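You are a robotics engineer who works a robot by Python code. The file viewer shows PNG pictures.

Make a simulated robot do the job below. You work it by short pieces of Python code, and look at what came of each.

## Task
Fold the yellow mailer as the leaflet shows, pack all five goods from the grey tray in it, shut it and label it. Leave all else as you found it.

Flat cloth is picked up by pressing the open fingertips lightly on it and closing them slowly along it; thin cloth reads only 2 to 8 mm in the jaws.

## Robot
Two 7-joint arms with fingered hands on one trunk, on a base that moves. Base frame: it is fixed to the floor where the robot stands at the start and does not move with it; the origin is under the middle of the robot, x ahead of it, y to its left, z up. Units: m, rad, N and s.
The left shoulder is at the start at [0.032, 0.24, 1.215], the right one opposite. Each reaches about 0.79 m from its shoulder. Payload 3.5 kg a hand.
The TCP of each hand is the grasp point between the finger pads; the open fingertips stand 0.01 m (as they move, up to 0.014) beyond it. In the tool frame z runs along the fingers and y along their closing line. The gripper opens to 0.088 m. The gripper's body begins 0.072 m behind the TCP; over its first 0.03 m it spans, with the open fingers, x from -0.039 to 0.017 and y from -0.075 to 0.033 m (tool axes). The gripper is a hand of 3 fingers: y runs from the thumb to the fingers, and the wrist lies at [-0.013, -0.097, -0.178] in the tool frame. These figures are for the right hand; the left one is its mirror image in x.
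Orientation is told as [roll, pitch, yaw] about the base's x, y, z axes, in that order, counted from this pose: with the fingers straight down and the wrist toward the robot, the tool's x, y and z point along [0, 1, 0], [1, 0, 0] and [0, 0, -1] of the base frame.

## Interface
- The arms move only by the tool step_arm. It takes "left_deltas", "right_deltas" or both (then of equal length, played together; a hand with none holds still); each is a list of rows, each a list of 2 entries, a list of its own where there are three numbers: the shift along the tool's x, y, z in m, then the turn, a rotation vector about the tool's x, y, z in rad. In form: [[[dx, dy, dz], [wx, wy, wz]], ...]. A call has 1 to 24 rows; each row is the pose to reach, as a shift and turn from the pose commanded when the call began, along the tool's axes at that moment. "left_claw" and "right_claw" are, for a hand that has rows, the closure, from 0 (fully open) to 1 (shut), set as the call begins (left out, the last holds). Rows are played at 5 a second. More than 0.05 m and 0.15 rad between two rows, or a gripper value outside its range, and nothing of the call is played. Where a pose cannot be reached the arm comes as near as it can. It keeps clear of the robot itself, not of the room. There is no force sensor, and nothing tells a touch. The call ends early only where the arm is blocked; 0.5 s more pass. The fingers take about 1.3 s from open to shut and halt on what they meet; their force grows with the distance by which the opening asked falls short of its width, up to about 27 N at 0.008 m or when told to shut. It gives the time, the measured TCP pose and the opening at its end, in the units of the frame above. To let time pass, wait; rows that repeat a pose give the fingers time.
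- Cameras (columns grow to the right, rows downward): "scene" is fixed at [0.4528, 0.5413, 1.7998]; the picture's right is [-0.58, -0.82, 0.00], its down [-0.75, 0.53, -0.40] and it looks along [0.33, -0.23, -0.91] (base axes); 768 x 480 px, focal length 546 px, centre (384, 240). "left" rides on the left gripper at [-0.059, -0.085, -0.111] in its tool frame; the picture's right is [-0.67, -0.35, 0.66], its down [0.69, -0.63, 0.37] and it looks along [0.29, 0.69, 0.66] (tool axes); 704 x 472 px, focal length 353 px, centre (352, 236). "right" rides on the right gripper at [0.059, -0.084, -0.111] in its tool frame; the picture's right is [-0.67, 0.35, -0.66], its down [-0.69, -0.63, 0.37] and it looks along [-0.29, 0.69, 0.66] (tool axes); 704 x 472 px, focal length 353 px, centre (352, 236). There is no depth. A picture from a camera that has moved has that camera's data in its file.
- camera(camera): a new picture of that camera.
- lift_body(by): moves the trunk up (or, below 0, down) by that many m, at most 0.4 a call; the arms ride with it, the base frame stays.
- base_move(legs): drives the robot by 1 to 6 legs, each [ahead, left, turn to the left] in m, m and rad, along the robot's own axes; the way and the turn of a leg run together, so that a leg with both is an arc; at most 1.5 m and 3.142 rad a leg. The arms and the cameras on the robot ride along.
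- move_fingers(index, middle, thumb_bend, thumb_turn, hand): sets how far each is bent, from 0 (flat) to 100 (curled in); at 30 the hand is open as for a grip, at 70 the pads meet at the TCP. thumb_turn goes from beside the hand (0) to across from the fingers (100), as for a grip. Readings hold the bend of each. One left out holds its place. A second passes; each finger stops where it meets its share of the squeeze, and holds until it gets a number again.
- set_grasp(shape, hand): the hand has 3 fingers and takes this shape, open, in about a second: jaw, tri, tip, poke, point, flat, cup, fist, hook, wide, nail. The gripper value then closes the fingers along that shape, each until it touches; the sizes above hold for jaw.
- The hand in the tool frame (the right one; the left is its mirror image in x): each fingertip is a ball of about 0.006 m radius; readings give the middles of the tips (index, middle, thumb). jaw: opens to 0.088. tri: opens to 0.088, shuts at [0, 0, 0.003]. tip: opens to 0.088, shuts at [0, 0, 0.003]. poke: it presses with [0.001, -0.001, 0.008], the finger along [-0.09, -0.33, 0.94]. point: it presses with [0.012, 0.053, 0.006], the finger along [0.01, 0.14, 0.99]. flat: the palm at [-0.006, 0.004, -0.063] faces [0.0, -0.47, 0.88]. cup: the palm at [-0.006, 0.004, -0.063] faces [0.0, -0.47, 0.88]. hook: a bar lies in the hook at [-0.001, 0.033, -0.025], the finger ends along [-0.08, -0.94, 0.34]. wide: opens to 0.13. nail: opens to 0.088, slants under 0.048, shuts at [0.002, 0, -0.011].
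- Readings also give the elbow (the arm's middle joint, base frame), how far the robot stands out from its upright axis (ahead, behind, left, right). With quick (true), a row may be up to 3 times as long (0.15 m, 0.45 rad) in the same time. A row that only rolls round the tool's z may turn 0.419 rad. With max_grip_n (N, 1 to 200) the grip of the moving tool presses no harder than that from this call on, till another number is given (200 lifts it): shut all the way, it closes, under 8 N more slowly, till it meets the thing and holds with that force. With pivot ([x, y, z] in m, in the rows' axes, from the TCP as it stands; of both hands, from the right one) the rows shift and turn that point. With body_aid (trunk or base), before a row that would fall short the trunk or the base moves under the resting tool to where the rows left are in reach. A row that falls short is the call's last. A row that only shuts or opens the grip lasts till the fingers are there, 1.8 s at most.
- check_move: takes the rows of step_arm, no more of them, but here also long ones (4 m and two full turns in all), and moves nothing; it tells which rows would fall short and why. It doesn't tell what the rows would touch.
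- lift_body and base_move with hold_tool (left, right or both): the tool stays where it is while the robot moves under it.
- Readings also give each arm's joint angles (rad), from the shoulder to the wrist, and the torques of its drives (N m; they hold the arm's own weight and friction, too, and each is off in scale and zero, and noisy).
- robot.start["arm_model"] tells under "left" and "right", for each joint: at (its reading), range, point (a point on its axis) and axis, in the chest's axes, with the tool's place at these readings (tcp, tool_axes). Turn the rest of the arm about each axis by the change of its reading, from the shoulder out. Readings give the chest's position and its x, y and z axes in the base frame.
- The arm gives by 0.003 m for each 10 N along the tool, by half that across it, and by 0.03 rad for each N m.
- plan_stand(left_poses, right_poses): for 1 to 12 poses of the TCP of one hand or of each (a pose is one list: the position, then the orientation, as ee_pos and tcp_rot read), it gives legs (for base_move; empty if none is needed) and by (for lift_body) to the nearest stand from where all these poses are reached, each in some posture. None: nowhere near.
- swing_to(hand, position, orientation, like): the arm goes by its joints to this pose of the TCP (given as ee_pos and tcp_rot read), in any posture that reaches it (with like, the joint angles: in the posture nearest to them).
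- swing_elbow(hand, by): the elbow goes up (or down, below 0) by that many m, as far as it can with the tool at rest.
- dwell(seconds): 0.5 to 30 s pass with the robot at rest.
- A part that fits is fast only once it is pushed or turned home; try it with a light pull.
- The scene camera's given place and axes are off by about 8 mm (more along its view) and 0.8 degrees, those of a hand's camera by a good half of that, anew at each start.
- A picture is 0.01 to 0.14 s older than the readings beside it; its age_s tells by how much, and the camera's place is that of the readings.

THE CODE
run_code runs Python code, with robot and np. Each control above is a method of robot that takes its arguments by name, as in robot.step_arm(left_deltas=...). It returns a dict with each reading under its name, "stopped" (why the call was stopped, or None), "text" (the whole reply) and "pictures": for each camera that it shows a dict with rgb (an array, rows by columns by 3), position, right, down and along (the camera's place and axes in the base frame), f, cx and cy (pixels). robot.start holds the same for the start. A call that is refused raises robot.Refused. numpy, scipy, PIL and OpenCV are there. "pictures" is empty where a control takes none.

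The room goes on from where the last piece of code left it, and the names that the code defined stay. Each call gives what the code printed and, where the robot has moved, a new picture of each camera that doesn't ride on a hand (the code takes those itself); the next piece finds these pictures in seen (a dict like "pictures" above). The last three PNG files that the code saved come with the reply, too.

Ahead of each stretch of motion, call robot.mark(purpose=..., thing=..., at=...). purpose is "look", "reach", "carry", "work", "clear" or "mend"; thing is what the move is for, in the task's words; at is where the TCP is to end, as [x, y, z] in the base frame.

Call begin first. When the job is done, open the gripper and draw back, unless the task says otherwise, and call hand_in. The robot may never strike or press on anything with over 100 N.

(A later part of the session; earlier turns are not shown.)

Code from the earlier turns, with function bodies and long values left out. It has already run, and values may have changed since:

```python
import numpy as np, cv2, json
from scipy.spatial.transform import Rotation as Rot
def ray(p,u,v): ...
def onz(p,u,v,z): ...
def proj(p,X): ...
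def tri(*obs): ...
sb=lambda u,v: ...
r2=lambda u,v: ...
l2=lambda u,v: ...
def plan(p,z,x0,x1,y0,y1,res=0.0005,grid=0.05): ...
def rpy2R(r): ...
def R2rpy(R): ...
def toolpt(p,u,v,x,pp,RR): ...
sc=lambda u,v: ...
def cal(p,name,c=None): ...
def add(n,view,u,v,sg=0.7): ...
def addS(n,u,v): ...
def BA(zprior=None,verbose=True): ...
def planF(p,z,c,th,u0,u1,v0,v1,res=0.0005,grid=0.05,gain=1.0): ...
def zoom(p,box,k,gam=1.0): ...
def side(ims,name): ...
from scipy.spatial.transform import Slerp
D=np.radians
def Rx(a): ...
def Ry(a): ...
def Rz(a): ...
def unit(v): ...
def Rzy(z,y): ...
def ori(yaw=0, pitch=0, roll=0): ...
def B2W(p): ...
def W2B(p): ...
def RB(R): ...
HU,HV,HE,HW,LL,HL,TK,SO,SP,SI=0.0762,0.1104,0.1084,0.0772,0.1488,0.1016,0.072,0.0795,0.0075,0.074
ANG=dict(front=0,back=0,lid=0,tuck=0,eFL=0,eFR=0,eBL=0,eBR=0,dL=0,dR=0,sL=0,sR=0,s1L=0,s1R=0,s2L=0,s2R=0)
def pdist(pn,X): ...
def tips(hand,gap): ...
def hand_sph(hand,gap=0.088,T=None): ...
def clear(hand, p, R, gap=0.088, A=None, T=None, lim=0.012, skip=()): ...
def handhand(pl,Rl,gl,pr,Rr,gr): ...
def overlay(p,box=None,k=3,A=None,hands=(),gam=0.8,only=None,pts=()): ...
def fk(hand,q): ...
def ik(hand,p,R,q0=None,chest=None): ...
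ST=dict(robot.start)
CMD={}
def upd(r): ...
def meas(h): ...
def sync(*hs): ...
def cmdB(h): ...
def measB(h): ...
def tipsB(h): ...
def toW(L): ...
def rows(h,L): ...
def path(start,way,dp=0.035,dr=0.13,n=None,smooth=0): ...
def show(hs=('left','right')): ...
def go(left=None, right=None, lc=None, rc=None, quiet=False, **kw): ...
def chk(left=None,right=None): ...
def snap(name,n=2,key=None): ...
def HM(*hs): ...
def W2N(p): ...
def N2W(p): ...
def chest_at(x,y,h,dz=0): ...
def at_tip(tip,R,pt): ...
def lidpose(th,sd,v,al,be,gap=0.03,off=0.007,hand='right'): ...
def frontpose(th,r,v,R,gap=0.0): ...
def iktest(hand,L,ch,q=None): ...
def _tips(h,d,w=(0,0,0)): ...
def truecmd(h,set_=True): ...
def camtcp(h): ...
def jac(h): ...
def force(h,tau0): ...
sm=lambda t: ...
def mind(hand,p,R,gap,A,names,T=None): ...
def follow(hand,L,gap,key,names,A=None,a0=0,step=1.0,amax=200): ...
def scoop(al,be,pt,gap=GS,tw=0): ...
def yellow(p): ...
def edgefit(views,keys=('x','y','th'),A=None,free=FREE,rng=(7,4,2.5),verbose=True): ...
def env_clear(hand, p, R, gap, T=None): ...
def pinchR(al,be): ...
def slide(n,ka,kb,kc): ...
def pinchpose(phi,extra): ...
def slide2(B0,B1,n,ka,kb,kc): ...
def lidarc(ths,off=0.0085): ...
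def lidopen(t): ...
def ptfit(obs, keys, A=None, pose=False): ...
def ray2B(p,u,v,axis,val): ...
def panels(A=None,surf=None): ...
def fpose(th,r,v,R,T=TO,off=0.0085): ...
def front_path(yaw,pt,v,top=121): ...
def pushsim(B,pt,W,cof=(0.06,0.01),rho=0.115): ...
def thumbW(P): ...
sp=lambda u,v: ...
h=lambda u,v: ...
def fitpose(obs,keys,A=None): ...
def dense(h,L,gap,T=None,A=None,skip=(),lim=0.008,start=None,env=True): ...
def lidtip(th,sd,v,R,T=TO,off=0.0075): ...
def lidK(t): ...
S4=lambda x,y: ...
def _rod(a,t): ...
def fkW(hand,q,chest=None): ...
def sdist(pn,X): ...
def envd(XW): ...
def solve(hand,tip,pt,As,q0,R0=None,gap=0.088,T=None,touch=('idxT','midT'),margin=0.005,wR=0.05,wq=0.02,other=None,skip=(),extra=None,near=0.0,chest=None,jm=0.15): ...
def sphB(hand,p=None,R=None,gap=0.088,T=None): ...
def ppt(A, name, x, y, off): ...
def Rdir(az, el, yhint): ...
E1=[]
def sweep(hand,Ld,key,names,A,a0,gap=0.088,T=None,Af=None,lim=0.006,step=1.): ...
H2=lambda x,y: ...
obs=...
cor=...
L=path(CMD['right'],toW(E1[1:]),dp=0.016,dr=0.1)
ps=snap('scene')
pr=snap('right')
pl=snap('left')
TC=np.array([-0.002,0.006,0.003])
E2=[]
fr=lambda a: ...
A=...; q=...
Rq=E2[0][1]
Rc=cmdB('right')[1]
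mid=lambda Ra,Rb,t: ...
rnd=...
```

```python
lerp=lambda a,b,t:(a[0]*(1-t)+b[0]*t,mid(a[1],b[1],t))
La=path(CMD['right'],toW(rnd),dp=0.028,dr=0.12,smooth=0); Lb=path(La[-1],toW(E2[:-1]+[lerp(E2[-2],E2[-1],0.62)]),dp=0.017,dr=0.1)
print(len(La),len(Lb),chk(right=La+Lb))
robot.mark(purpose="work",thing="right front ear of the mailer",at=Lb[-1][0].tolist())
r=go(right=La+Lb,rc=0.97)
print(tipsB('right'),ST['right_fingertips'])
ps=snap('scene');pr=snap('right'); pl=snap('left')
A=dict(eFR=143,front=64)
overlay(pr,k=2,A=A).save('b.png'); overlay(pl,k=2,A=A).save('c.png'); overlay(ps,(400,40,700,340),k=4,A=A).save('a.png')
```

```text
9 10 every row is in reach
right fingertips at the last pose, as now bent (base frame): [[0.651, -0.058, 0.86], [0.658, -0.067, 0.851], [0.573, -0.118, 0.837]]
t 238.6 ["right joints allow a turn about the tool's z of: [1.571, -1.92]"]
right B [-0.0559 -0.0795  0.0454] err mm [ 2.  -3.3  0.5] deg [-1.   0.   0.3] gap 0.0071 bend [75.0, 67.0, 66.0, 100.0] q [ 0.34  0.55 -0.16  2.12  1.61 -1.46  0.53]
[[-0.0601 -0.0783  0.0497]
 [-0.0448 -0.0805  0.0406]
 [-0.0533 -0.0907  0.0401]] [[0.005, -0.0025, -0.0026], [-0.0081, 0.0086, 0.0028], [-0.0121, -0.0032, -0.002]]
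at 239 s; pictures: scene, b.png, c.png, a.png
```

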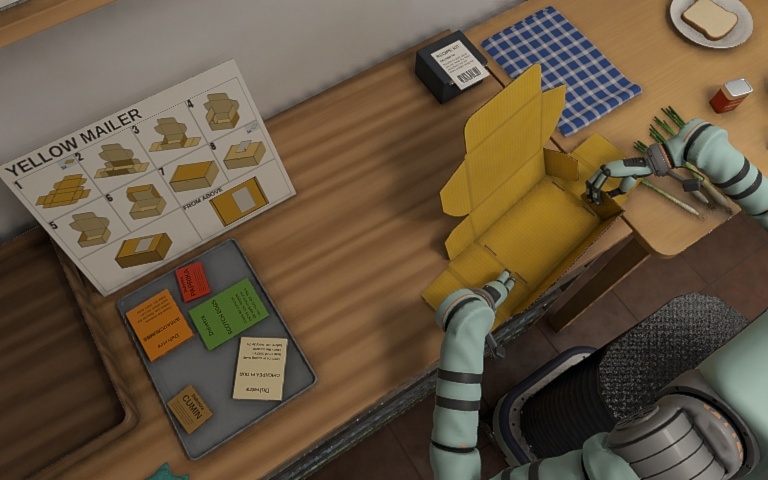

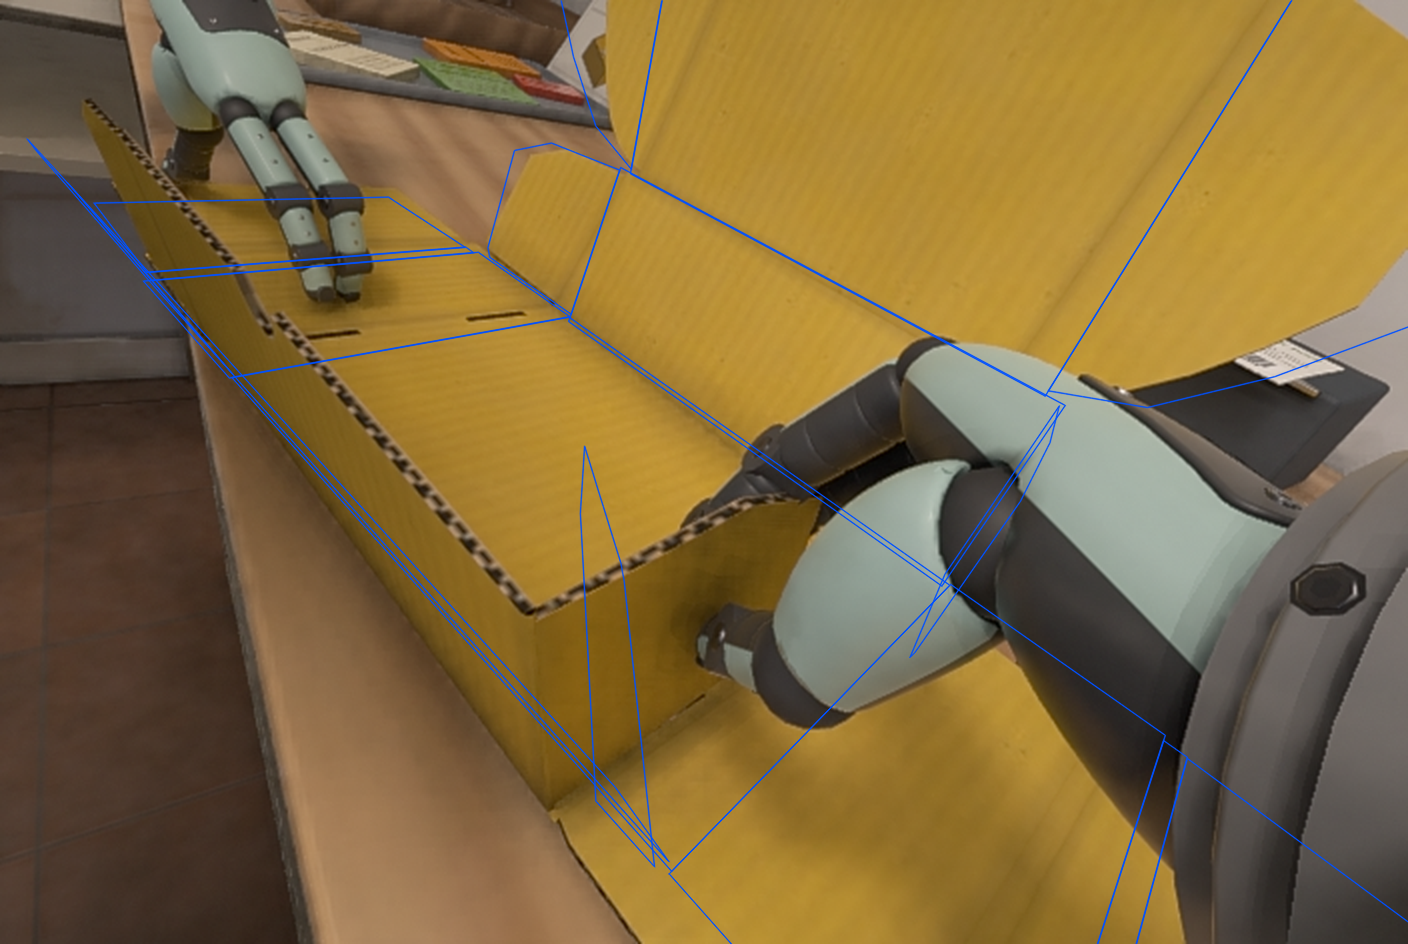

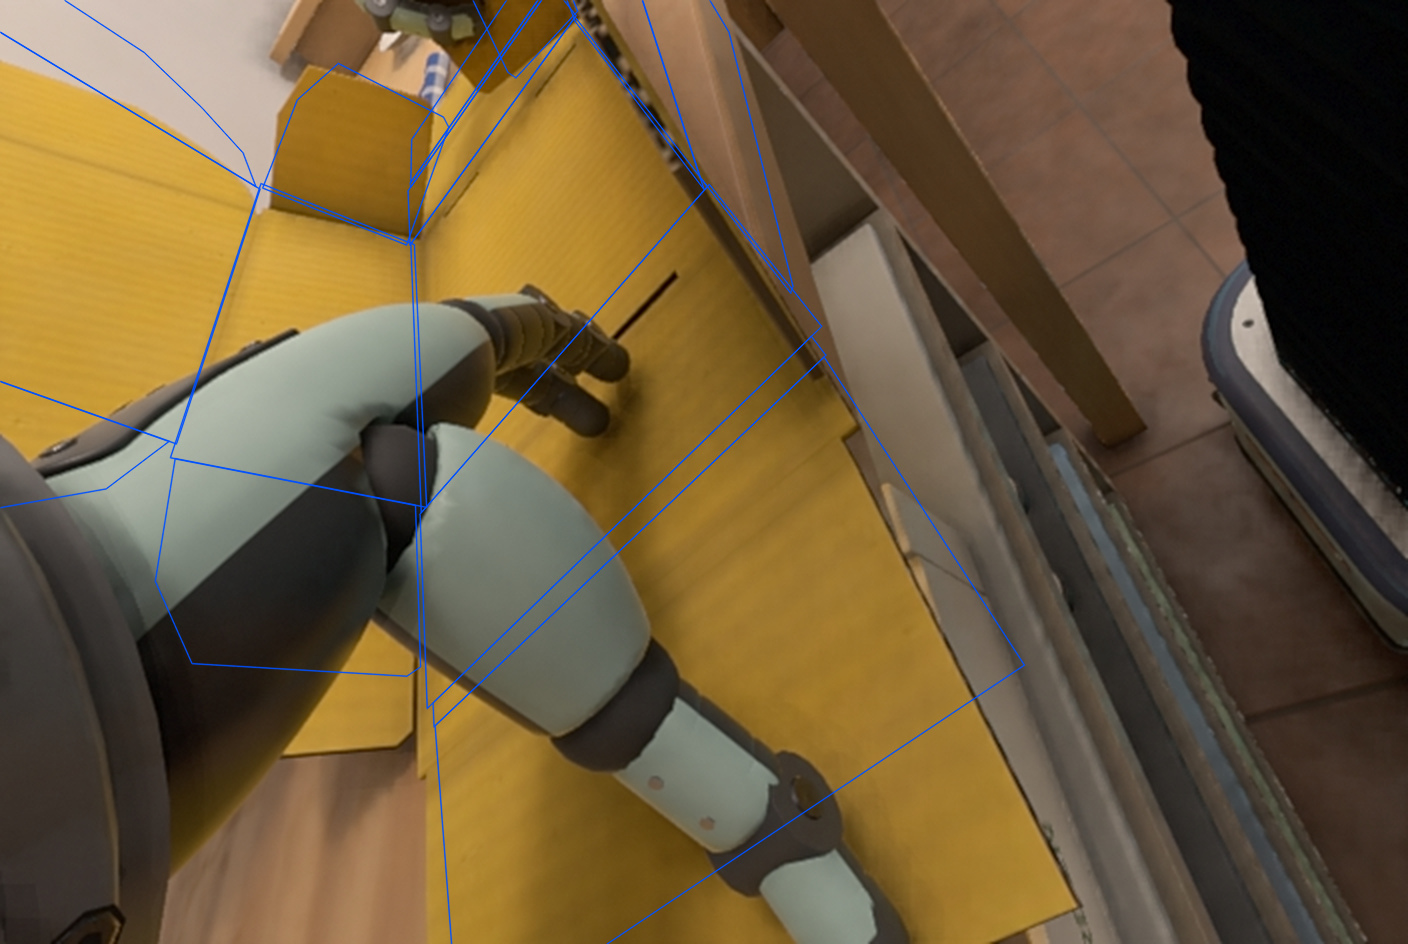

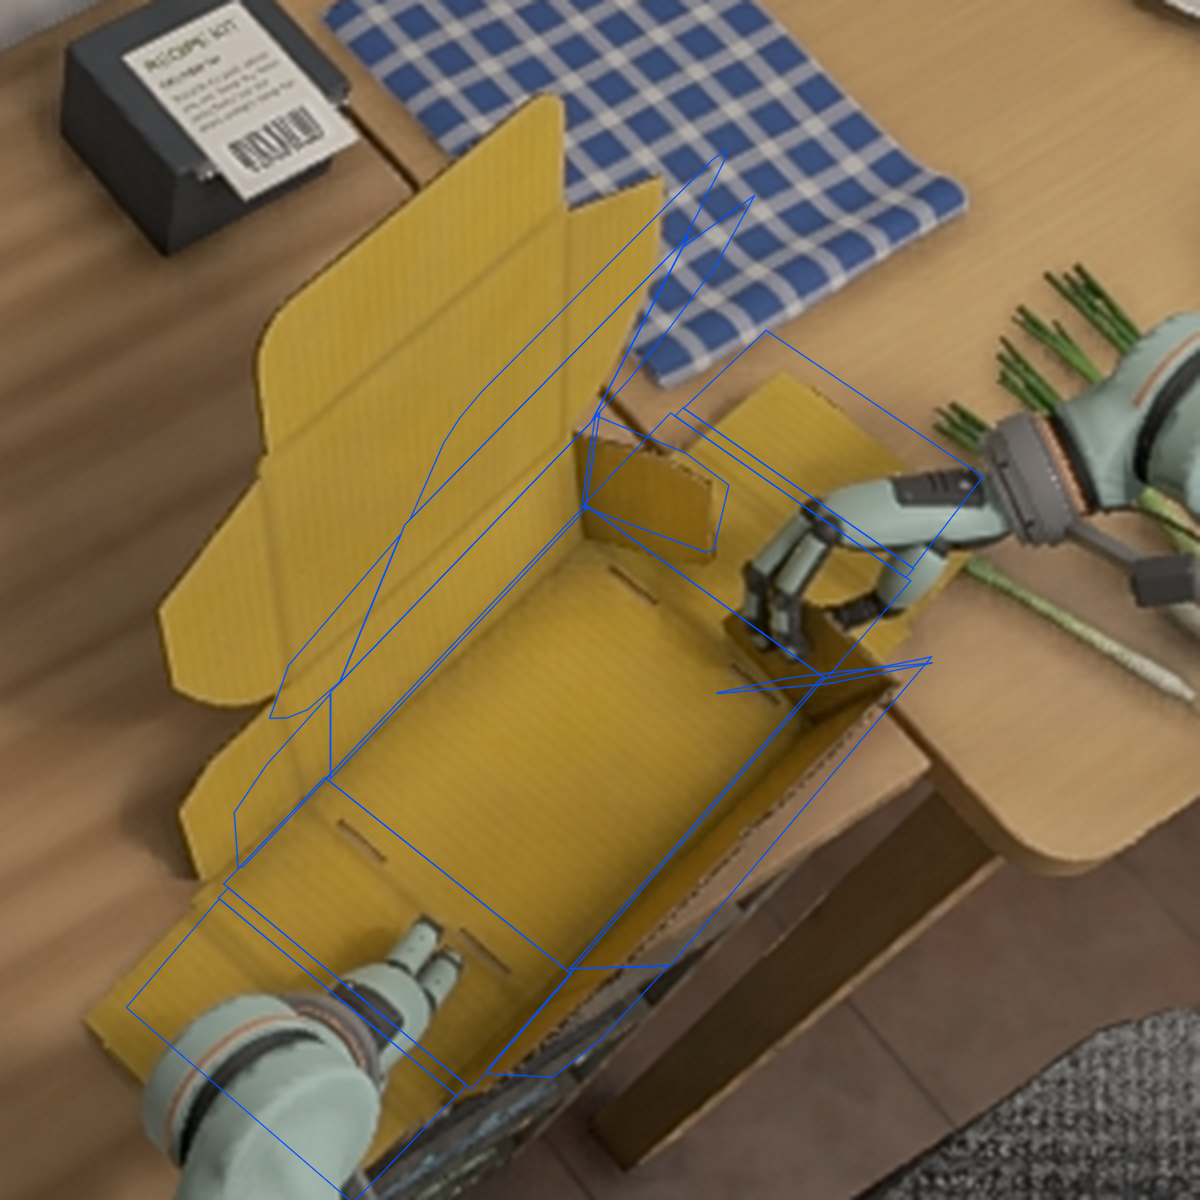

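```python
ps=snap('scene');pr=snap('right'); pl=snap('left')
SV=0.1052
obs=[(ps,'base',(.054,-SV),S4(611,567)),(ps,'base',(.026,-SV),S4(657,604)),(ps,'base',(-.026,-SV),S4(731,664)),(ps,'base',(-.054,-SV),S4(779,703)),
(ps,'base',(.054,SV),S4(339,821)),(ps,'base',(.026,SV),S4(385,861)),(ps,'base',(-.026,SV),S4(461,930)),(ps,'base',(-.054,SV),S4(510,973)),
(ps,'s2R',(SI,.070),S4(783,372)),(ps,'s2L',(SI,.070),S4(85,1021)),
(pr,'base',(.054,SV),H2(525,313)),(pr,'base',(.026,SV),H2(467,319)),(pr,'base',(-.026,SV),H2(359,332)),(pr,'front',(HW,-HE),H2(535,610)),(pr,'eFL',(.0725,.060),H2(88,100)),(pr,'sR',(0,-.077),H2(558,820)),
(pl,'base',(-.054,SV),H2(677,273)),(pl,'s2L',(SI,-.070),H2(1078,906)),(pl,'sL',(SO,-.077),H2(856,430)),
(ps,'eBL',(.0725,.060),S4(181,815)),(ps,'dL',(.068,.117),S4(160,612)),(ps,'dR',(.068,.117),S4(662,177)),(ps,'eBR',(.0725,.060),S4(711,485)),(ps,'eFR',(.0725,.008),S4(726,623)),(pr,'eFR',(.048,.072),H2(760,497))]
ANG.update(eFR=95,front=88,back=68)
fitpose(obs,['back','lid','eBR','eFR','front'])
overlay(pr,k=2).save('b.png'); overlay(pl,k=2).save('c.png'); overlay(ps,(400,40,700,340),k=4).save('a.png')
for nm,xy in (('s2L',(SI,-.070)),('sL',(SO,-.077)),('s2R',(SI,-.07)),('s2R',(SI,.07)),('sR',(0,-.077)),('sR',(0,.077))):
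    q_=panels()[nm]; print(nm,xy,W2N(B2W(q_['o']+q_['d']*xy[0]+q_['e']*xy[1])))
show(); print(tipsB('left'),tipsB('right'))
```

```text
{'back': 65.3, 'lid': 6.3, 'eBR': 75.6, 'eFR': 85.5, 'front': 79.4, 'du': -5.3, 'dv': 21.4, 'dth': -3.6} res [ 0.2  1.4 -1.5  0.2  0.2  1.7 -1.5  0.3  1.3  0.1 -0.2 -0.8  0.9 -0.  -1.  -1.3 -0.4  0.2  0.3 -1.7 -3.  -0.8  0.1 -0.5 -3.2 -0.   1.  -1.3 -0.6
  6.1 -2.4 -0.6 -1.6  1.3 -1.2 -1.7 -1.  -1.8  0.8 -0.8 -0.4 -0.6  0.2  1.1 -0.  -0.  -1.1 -1.9 -1.   1.3]
bench frame [0.1029 0.1571 0.0018] 10.502467951671822
s2L (0.074, -0.07) [-0.0154  0.4112  0.0018]
sL (0.0795, -0.077) [-0.0074  0.3298  0.0018]
s2R (0.074, -0.07) [ 0.0835 -0.1225  0.0018]
s2R (0.074, 0.07) [ 0.2212 -0.0969  0.0018]
sR (0, -0.077) [0.0473 0.0346 0.0018]
sR (0, 0.077) [0.1987 0.0626 0.0018]
left B [-0.0353  0.1998 -0.0056] err mm [0.8 0.8 7.8] deg [-2.6 -1.2  0.5] gap 0.1293 bend [13.0, 19.0, 0.0, 100.0] q [ 0.28  0.86 -0.23  2.18  1.71 -1.57 -0.11]
right B [-0.0442 -0.1038  0.0454] err mm [ 2.  -3.3  0.5] deg [-1.   0.   0.3] gap 0.0071 bend [75.0, 67.0, 66.0, 100.0] q [ 0.34  0.55 -0.16  2.12  1.61 -1.46  0.53]
[[-0.0317  0.1297  0.0086]
 [-0.0175  0.1355  0.005 ]
 [-0.0441  0.2709  0.0069]] [[-0.0485 -0.1029  0.0497]
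 [-0.033  -0.1041  0.0406]
 [-0.0409 -0.1149  0.0401]]
at 239 s; pictures: b.png, c.png, a.png
```

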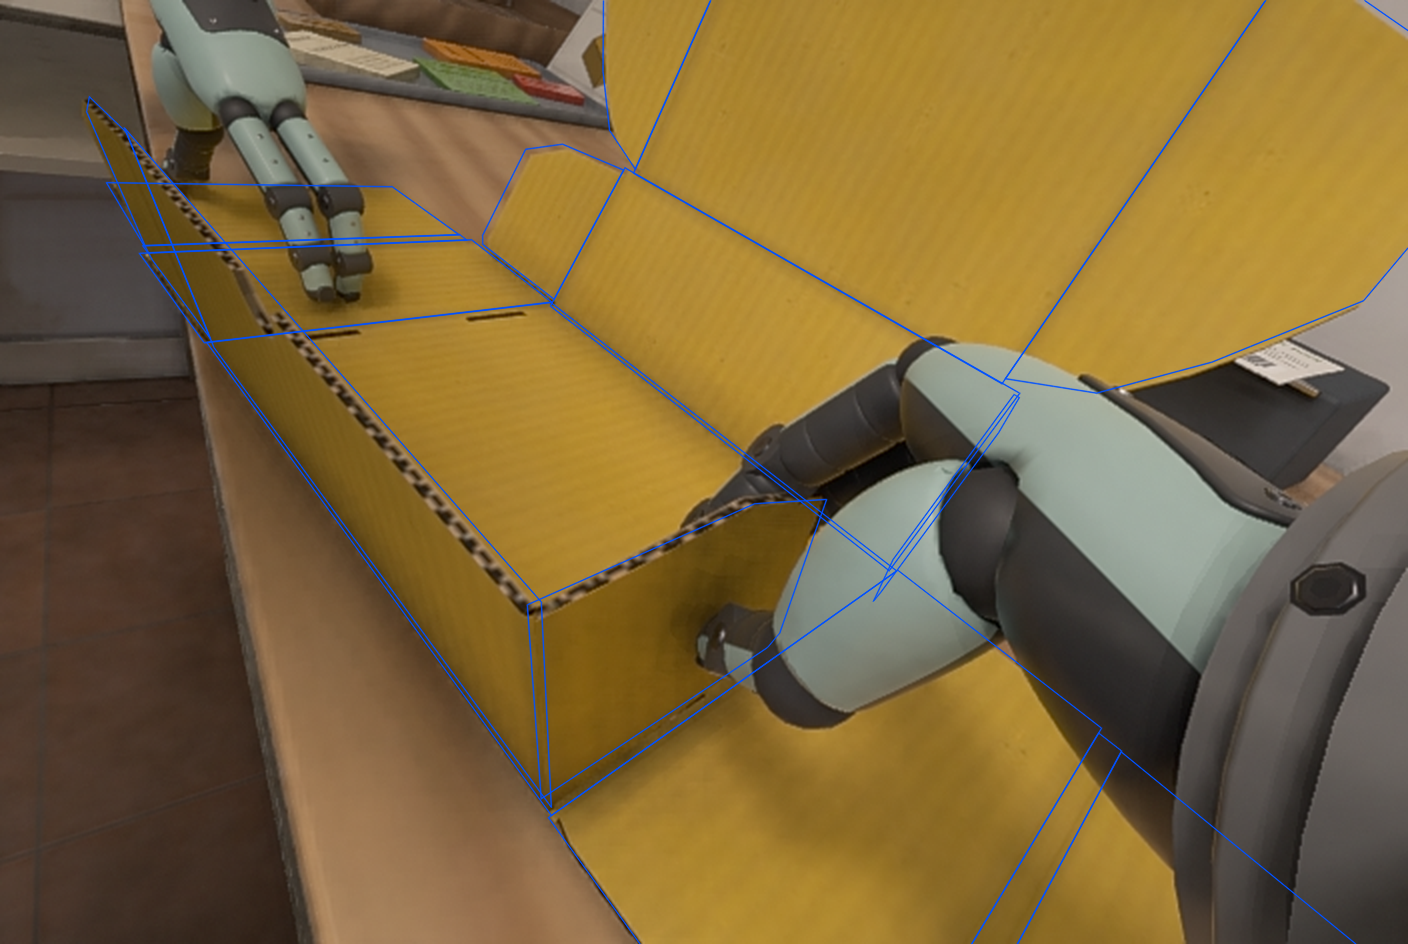

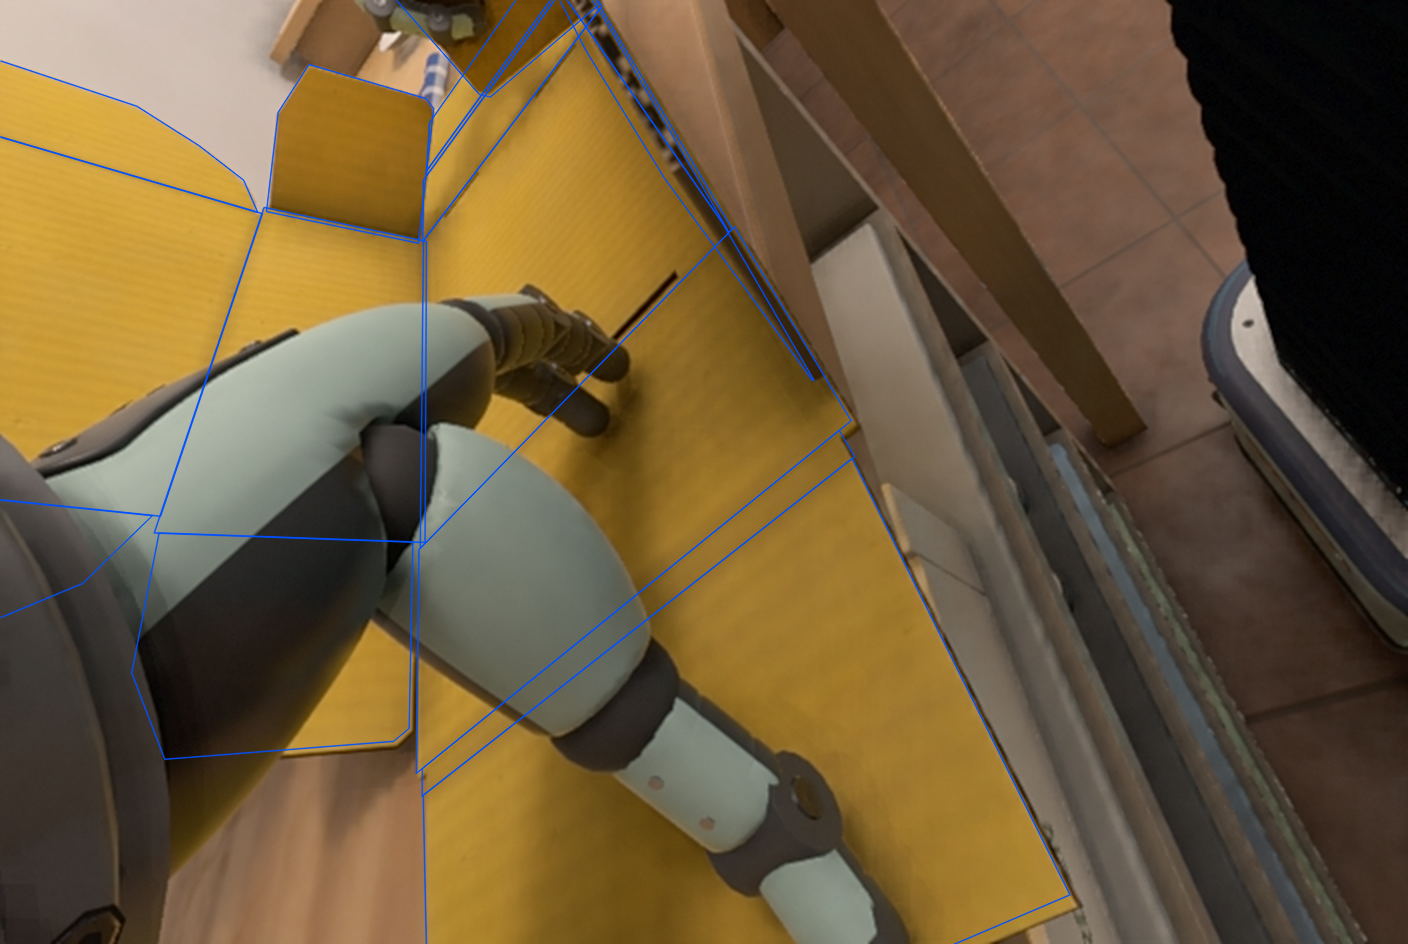

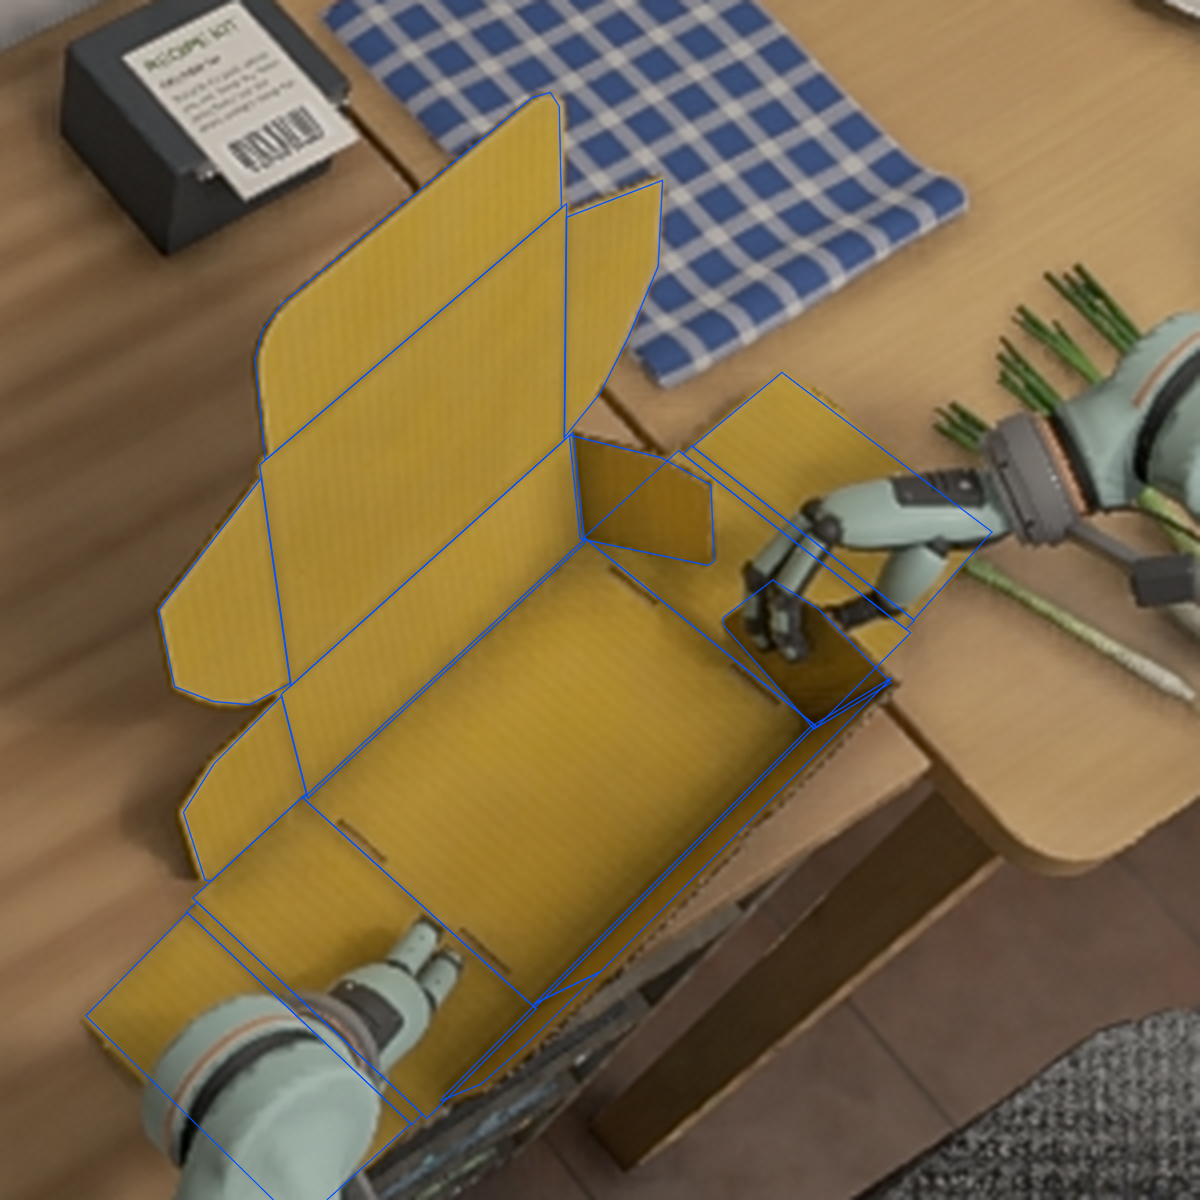

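```python
TT=np.array([0,-0.05,0.0015])
A=dict(eFR=142,front=65)
ptT=ppt(A,'eFR',0.054,0.030,0.006); print(ptT)
q=np.array(ST['right_joint angles']); Rc=cmdB('right')[1]; print(np.round(Rc,2))
for az,el,ya in ((100,58,25),(110,62,35),(120,65,45),(105,70,35)):
    R0=Rdir(az,el,[np.cos(D(ya)),np.sin(D(ya)),-0.3])
    def ex(p,R):
        T=p+tips('right',0.088)@R.T; return [(T[:2,2].min()-0.006)*60]
    p,R,qq,info=solve('right',TT,ptT,[A],q,R0,gap=0.088,touch=('idxT','midT','thuT'),wR=0.2,near=-0.003,margin=0.006,extra=ex)
    T=p+tips('right',0.088)@R.T
    print('z',np.round(R[:,2],2),'y',np.round(R[:,1],2),np.round(T[:2],3).tolist(),np.round(qq,2),info, clear('right',p,R,0.088,A=A,lim=0.015), 'turn',round(np.degrees(Rot.from_matrix(R@Rc.T).magnitude())))
    globals()['H%d'%az]=(p,R)
```

```text
[-0.0539 -0.07    0.0419]
[[-0.48  0.87 -0.09]
 [ 0.7   0.44  0.56]
 [ 0.53  0.21 -0.82]]
z [-0.37  0.48 -0.8 ] y [ 0.93  0.23 -0.3 ] [[0.038, -0.042, 0.014], [0.039, -0.055, 0.006]] [ 0.68  0.52 -0.44  1.9   1.56 -1.76  1.28] {'e': np.float64(0.0), 'c': ('palm', np.float64(6.0)), 'env': 8, 'reach': 0.389} {'base': ('midT', 0), 'eFR': ('thuT', 2), 'eBR': ('palm', 6)} turn 32
z [-0.45  0.34 -0.83] y [ 0.86  0.4  -0.3 ] [[0.031, -0.025, 0.013], [0.034, -0.037, 0.006]] [ 0.78  0.53 -0.51  1.83  1.67 -1.8   1.14] {'e': np.float64(0.0), 'c': ('thu', np.float64(4.7)), 'env': 8, 'reach': 0.404} {'base': ('midT', 0), 'eFR': ('thuT', 2)} turn 30
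z [-0.48  0.2  -0.85] y [ 0.77  0.56 -0.3 ] [[0.02, -0.01, 0.012], [0.026, -0.021, 0.006]] [ 0.85  0.52 -0.57  1.77  1.76 -1.86  0.99] {'e': np.float64(0.0), 'c': ('thu', np.float64(3.9)), 'env': 8, 'reach': 0.417} {'base': ('midT', 0), 'eFR': ('thuT', 2)} turn 32
z [-0.43  0.2  -0.88] y [ 0.84  0.44 -0.31] [[0.028, -0.021, 0.011], [0.033, -0.034, 0.006]] [ 0.84  0.52 -0.57  1.84  1.65 -1.89  1.14] {'e': np.float64(0.0), 'c': ('thu', np.float64(4.0)), 'env': 8, 'reach': 0.402} {'base': ('midT', 0), 'eFR': ('thuT', 2)} turn 32
at 239 s; pictures: none, as the robot has not moved
```

```python
truecmd('right')
Hh=(H110[0]+[0,0,-0.0065],H110[1]); s0=cmdB('right')
fr2=lambda a:dict(front=np.interp(a,[50,85,142],[72,74,65]))
def simear(K,lag):
    n=len(K)
    for i,(p,R) in enumerate(K):
        t=(i+1)*0.2; gap=float(np.clip((t+lag)/1.3,0,1))*0.088; n_,P_,r_=hand_sph('right',gap); X=p+P_@R.T; th_=np.array([x.startswith('th') for x in n_]); fi=np.array([x[:3] in('idx','mid','pal') for x in n_])
        for a in range(48,170):
            pn=panels(dict(eFR=a,**fr2(a)))['eFR']; d=sdist(pn,X)-r_; side_=((X[-0:]-pn['o'])@pn['n'])[n_.index('thuT')]
            if d[th_].min()>=0 and side_<0: break
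        print(' t%.1f ear %d fingers %.0f'%(t,a,d[fi].min()*1000),end=';')
    print()
w1=(s0[0]+[0.022,0.012,-0.002],mid(s0[1],Hh[1],0.4)); w2=(Hh[0]+[0.001,-0.014,0.014],mid(s0[1],Hh[1],0.9))
K=path(s0,[w1,w2,Hh],n=9)
for lag in (-0.2,0.1,0.4): simear(K,lag)
print(chk(right=toW(K)))
```

```text
right cmd fix mm [ 0.4  1.1 -0. ] deg [ 0.09 -0.04 -0.04]
 t0.2 ear 113 fingers -5; t0.4 ear 113 fingers -6; t0.6 ear 114 fingers 4; t0.8 ear 116 fingers 16; t1.0 ear 120 fingers 26; t1.2 ear 124 fingers 38; t1.4 ear 128 fingers 50; t1.6 ear 133 fingers 59; t1.8 ear 145 fingers 69;
 t0.2 ear 111 fingers -7; t0.4 ear 112 fingers 1; t0.6 ear 112 fingers 14; t0.8 ear 115 fingers 25; t1.0 ear 120 fingers 36; t1.2 ear 125 fingers 47; t1.4 ear 128 fingers 53; t1.6 ear 133 fingers 59; t1.8 ear 145 fingers 69;
 t0.2 ear 109 fingers -1; t0.4 ear 110 fingers 11; t0.6 ear 110 fingers 22; t0.8 ear 114 fingers 34; t1.0 ear 120 fingers 42; t1.2 ear 125 fingers 47; t1.4 ear 128 fingers 53; t1.6 ear 133 fingers 59; t1.8 ear 145 fingers 69;
every row is in reach
right fingertips at the last pose, as now bent (base frame): [[0.64, -0.035, 0.83], [0.65, -0.039, 0.816], [0.644, -0.05, 0.822]]
at 239 s; pictures: scene
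```

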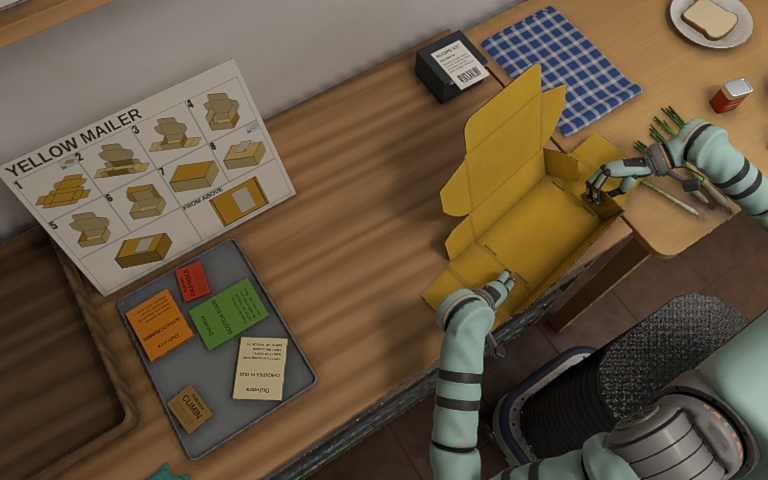

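```python
w0=(s0[0]+[0.002,0,0],s0[1])
K=[lerp(s0,w0,0.5),w0]+path(w0,[w1,w2,Hh],n=9)
robot.mark(purpose="mend",thing="right front ear of the mailer",at=B2W(Hh[0]).tolist())
r=go(right=toW(K),rc=0.0)
print(tipsB('right'),ST['right_fingertips'])
ps=snap('scene');pr=snap('right'); pl=snap('left')
A=dict(eFR=143,front=65)
overlay(pr,k=2,A=A).save('b.png'); overlay(pl,k=2,A=A).save('c.png'); overlay(ps,(400,40,700,340),k=4,A=A).save('a.png')
```

```text
t 241.3 ["right joints allow a turn about the tool's z of: [2.094, -1.745]"]
right B [-0.0079 -0.05    0.0271] err mm [2.  0.7 5.5] deg [ 0.3 -0.8 -0.1] gap 0.0788 bend [31.0, 32.0, 35.0, 95.0] q [ 0.78  0.55 -0.52  1.83  1.65 -1.76  1.12]
[[ 0.0344 -0.0258  0.0132]
 [ 0.0336 -0.0359  0.0062]
 [-0.047  -0.0611  0.0376]] [[0.004, 0.0505, 0.0016], [-0.0077, 0.0478, 0.0042], [0.0048, -0.0414, 0.0044]]
at 246 s; pictures: scene, b.png, c.png, a.png
```

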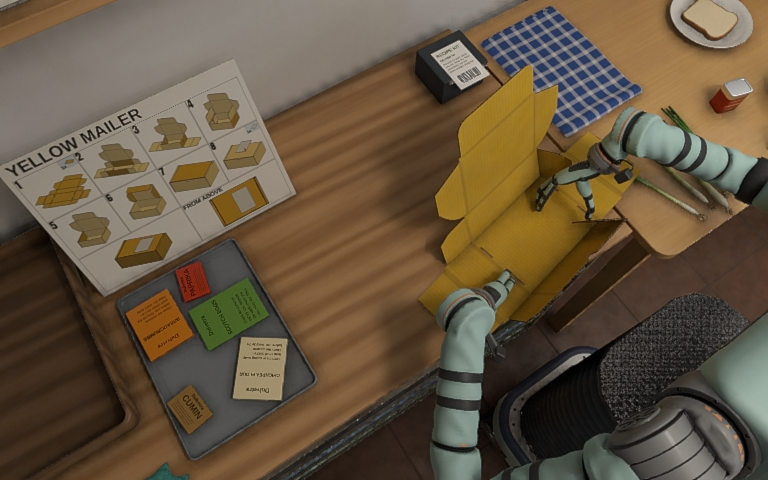

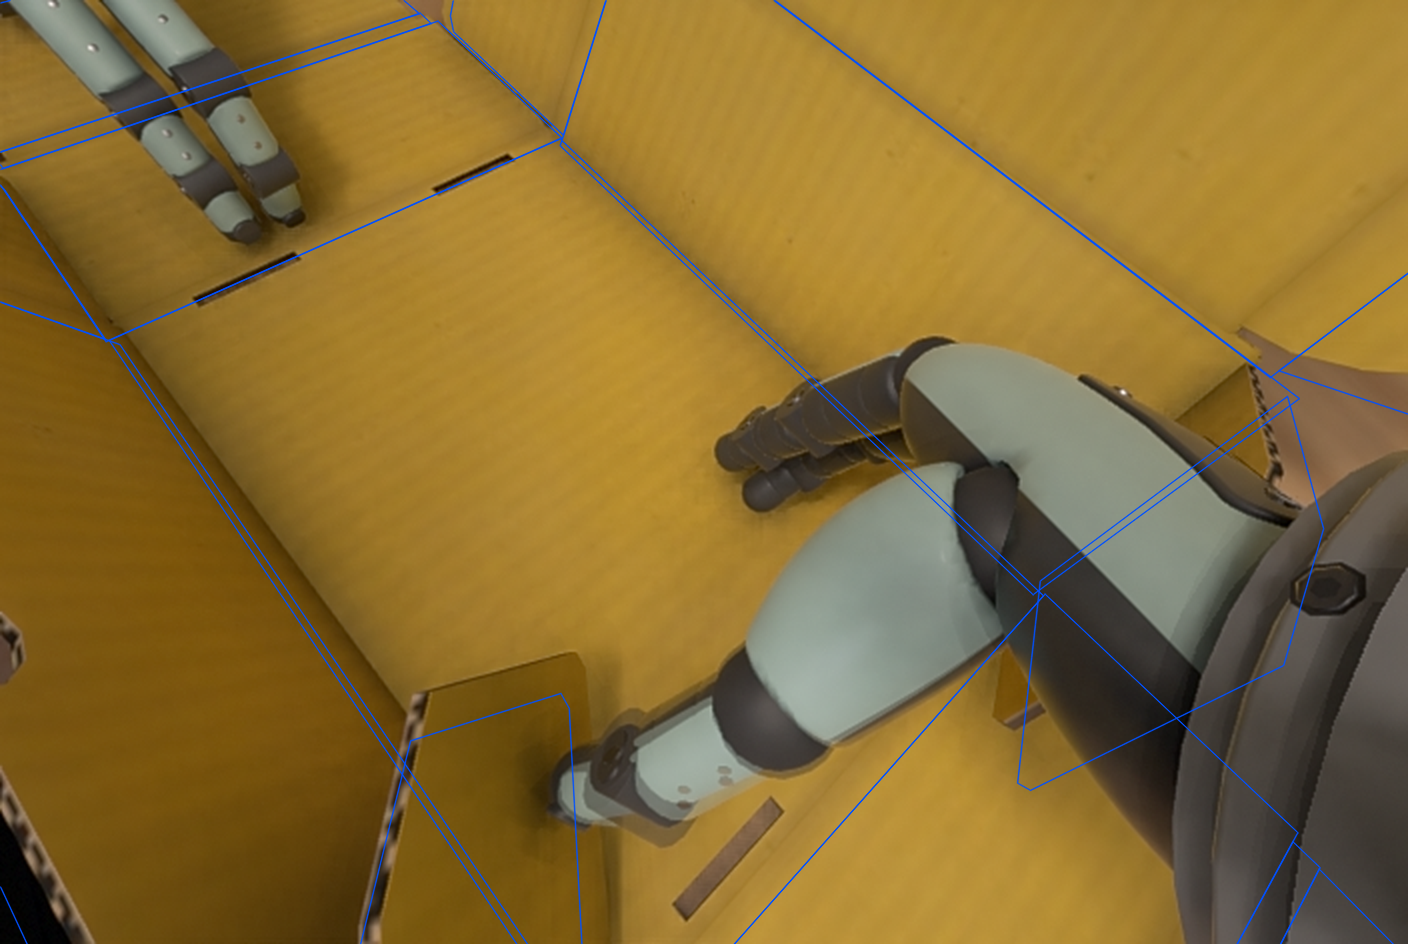

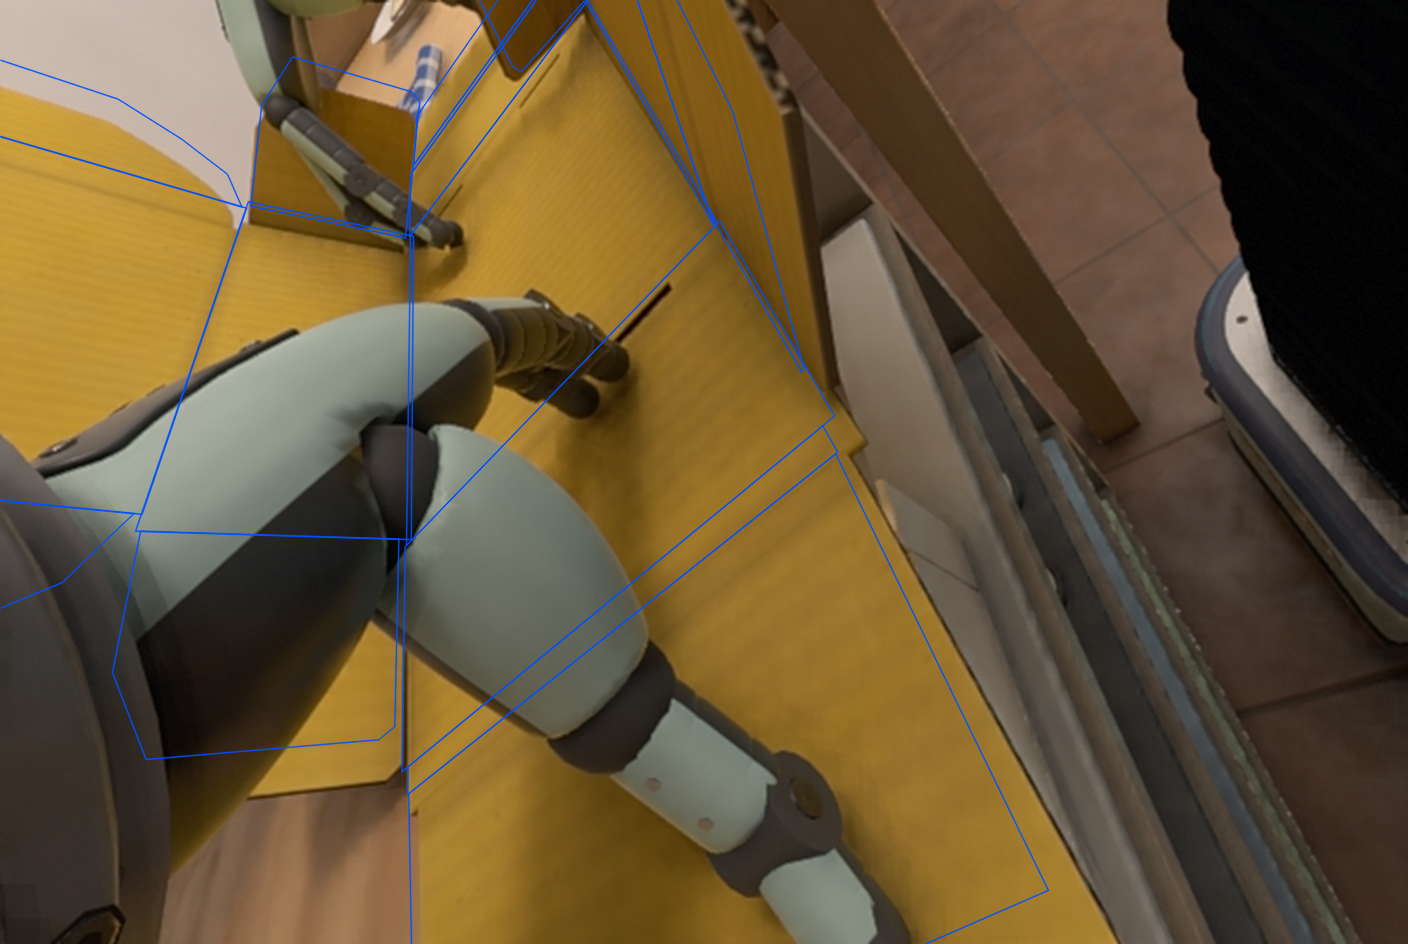

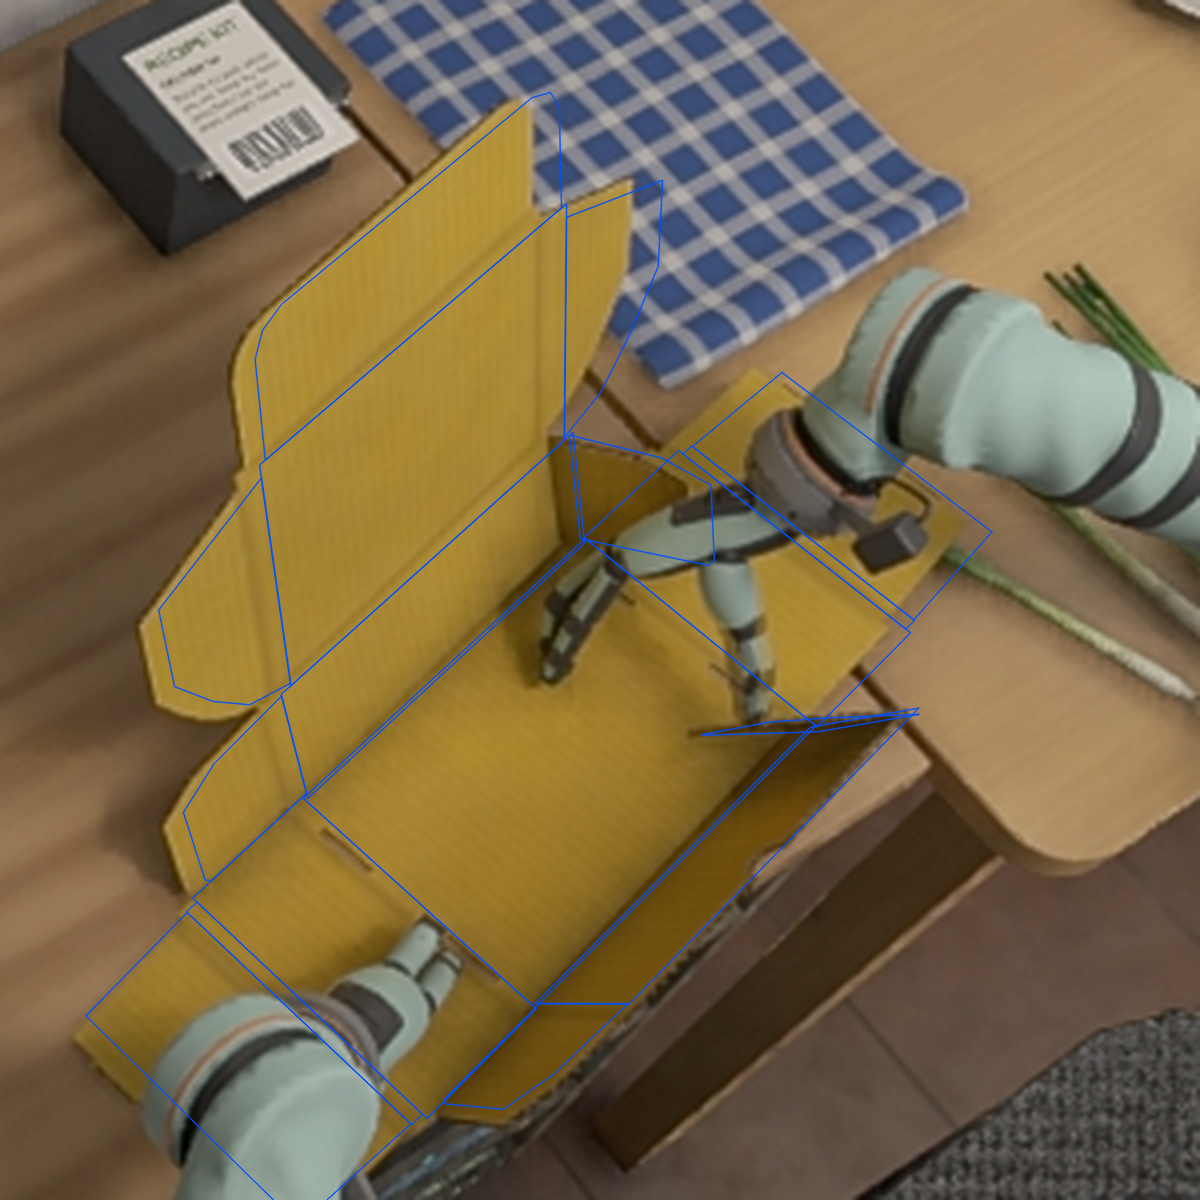

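```python
ps=snap('scene');pr=snap('right'); pl=snap('left')
obs=[(ps,'base',(.026,-SV),S4(634,603)),(ps,'base',(-.026,-SV),S4(711,665)),
(ps,'base',(.054,SV),S4(322,830)),(ps,'base',(.026,SV),S4(371,869)),(ps,'base',(-.054,SV),S4(498,981)),
(ps,'s2R',(SI,.070),S4(755,368)),(ps,'s2L',(SI,.070),S4(75,1040)),
(pr,'base',(.054,SV),H2(512,157)),(pr,'base',(.026,SV),H2(435,191)),(pr,'base',(-.026,SV),H2(298,256)),(pr,'base',(-.054,SV),H2(196,302)),(pr,'base',(-.026,-SV),H2(777,804)),(pr,'base',(-.054,-SV),H2(680,913)),
(pl,'base',(-.054,SV),H2(669,287)),(pl,'sL',(SO,-.077),H2(864,441)),(pl,'base',(-.054,-SV),H2(559,54)),(pl,'base',(-.026,-SV),H2(521,107)),
(ps,'eBL',(.0725,.060),S4(164,830)),(ps,'dL',(.068,.117),S4(140,628)),(ps,'dR',(.068,.117),S4(632,179)),(ps,'eBR',(.0725,.060),S4(686,487)),(ps,'eFR',(.0725,.008),S4(690,734)),(pr,'eFR',(.0725,.060),H2(420,693)),(pl,'eFL',(.0725,.060),H2(790,112))]
ANG.update(eFR=143,front=62)
fitpose(obs,['back','lid','eBR','eFR','front'])
overlay(pr,k=2).save('b.png'); overlay(pl,k=2).save('c.png'); overlay(ps,(400,40,700,340),k=4).save('a.png')
for nm,xy in (('s2L',(SI,-.070)),('sL',(SO,-.077)),('s2R',(SI,-.07)),('s2R',(SI,.07)),('sR',(0,-.077)),('sR',(0,.077))):
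    q_=panels()[nm]; print(nm,xy,W2N(B2W(q_['o']+q_['d']*xy[0]+q_['e']*xy[1])))
show(); print(tipsB('left'),tipsB('right'))
```

```text
{'back': 64.8, 'lid': 7.1, 'eBR': 75.5, 'eFR': 139.8, 'front': 61.5, 'du': 3.7, 'dv': 9.2, 'dth': 1.5} res [-1.   1.9  0.1  2.1  1.8  1.1 -0.4  0.4 -0.9 -1.  -0.5  1.7 -0.  -1.4 -3.   1.5  0.3  0.8 -3.3  2.2  0.7  1.  -2.6  2.2 -0.4 -0.7 -2.3  0.8 -1.8
 -0.5 -3.4  3.  -2.  -0.1  1.  -0.3 -0.4  0.4 -0.3  2.2 -0.1 -0.1 -1.1 -1.3 -0.6  0.9 -1.8  0.2]
bench frame [0.1048 0.1669 0.0018] 12.007756110194848
s2L (0.074, -0.07) [-0.0201  0.4178  0.0018]
sL (0.0795, -0.077) [-0.01    0.3366  0.0018]
s2R (0.074, -0.07) [ 0.0928 -0.1132  0.0018]
s2R (0.074, 0.07) [ 0.2298 -0.084   0.0018]
sR (0, -0.077) [0.0525 0.0429 0.0018]
sR (0, 0.077) [0.2031 0.0749 0.0018]
left B [-0.0331  0.1912 -0.0057] err mm [1.7 0.6 7.7] deg [-2.2 -0.9  0.3] gap 0.1292 bend [12.0, 16.0, 0.0, 100.0] q [ 0.28  0.85 -0.24  2.18  1.71 -1.57 -0.1 ]
right B [-0.0132 -0.0589  0.0271] err mm [2.  0.7 5.5] deg [ 0.3 -0.8 -0.1] gap 0.0788 bend [31.0, 32.0, 35.0, 95.0] q [ 0.78  0.55 -0.52  1.83  1.65 -1.76  1.12]
[[-0.0316  0.1204  0.0065]
 [-0.0162  0.1226  0.0055]
 [-0.041   0.2624  0.0075]] [[ 0.0297 -0.0358  0.0132]
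 [ 0.0287 -0.0459  0.0062]
 [-0.0525 -0.0689  0.0376]]
at 251 s; pictures: b.png, c.png, a.png
```

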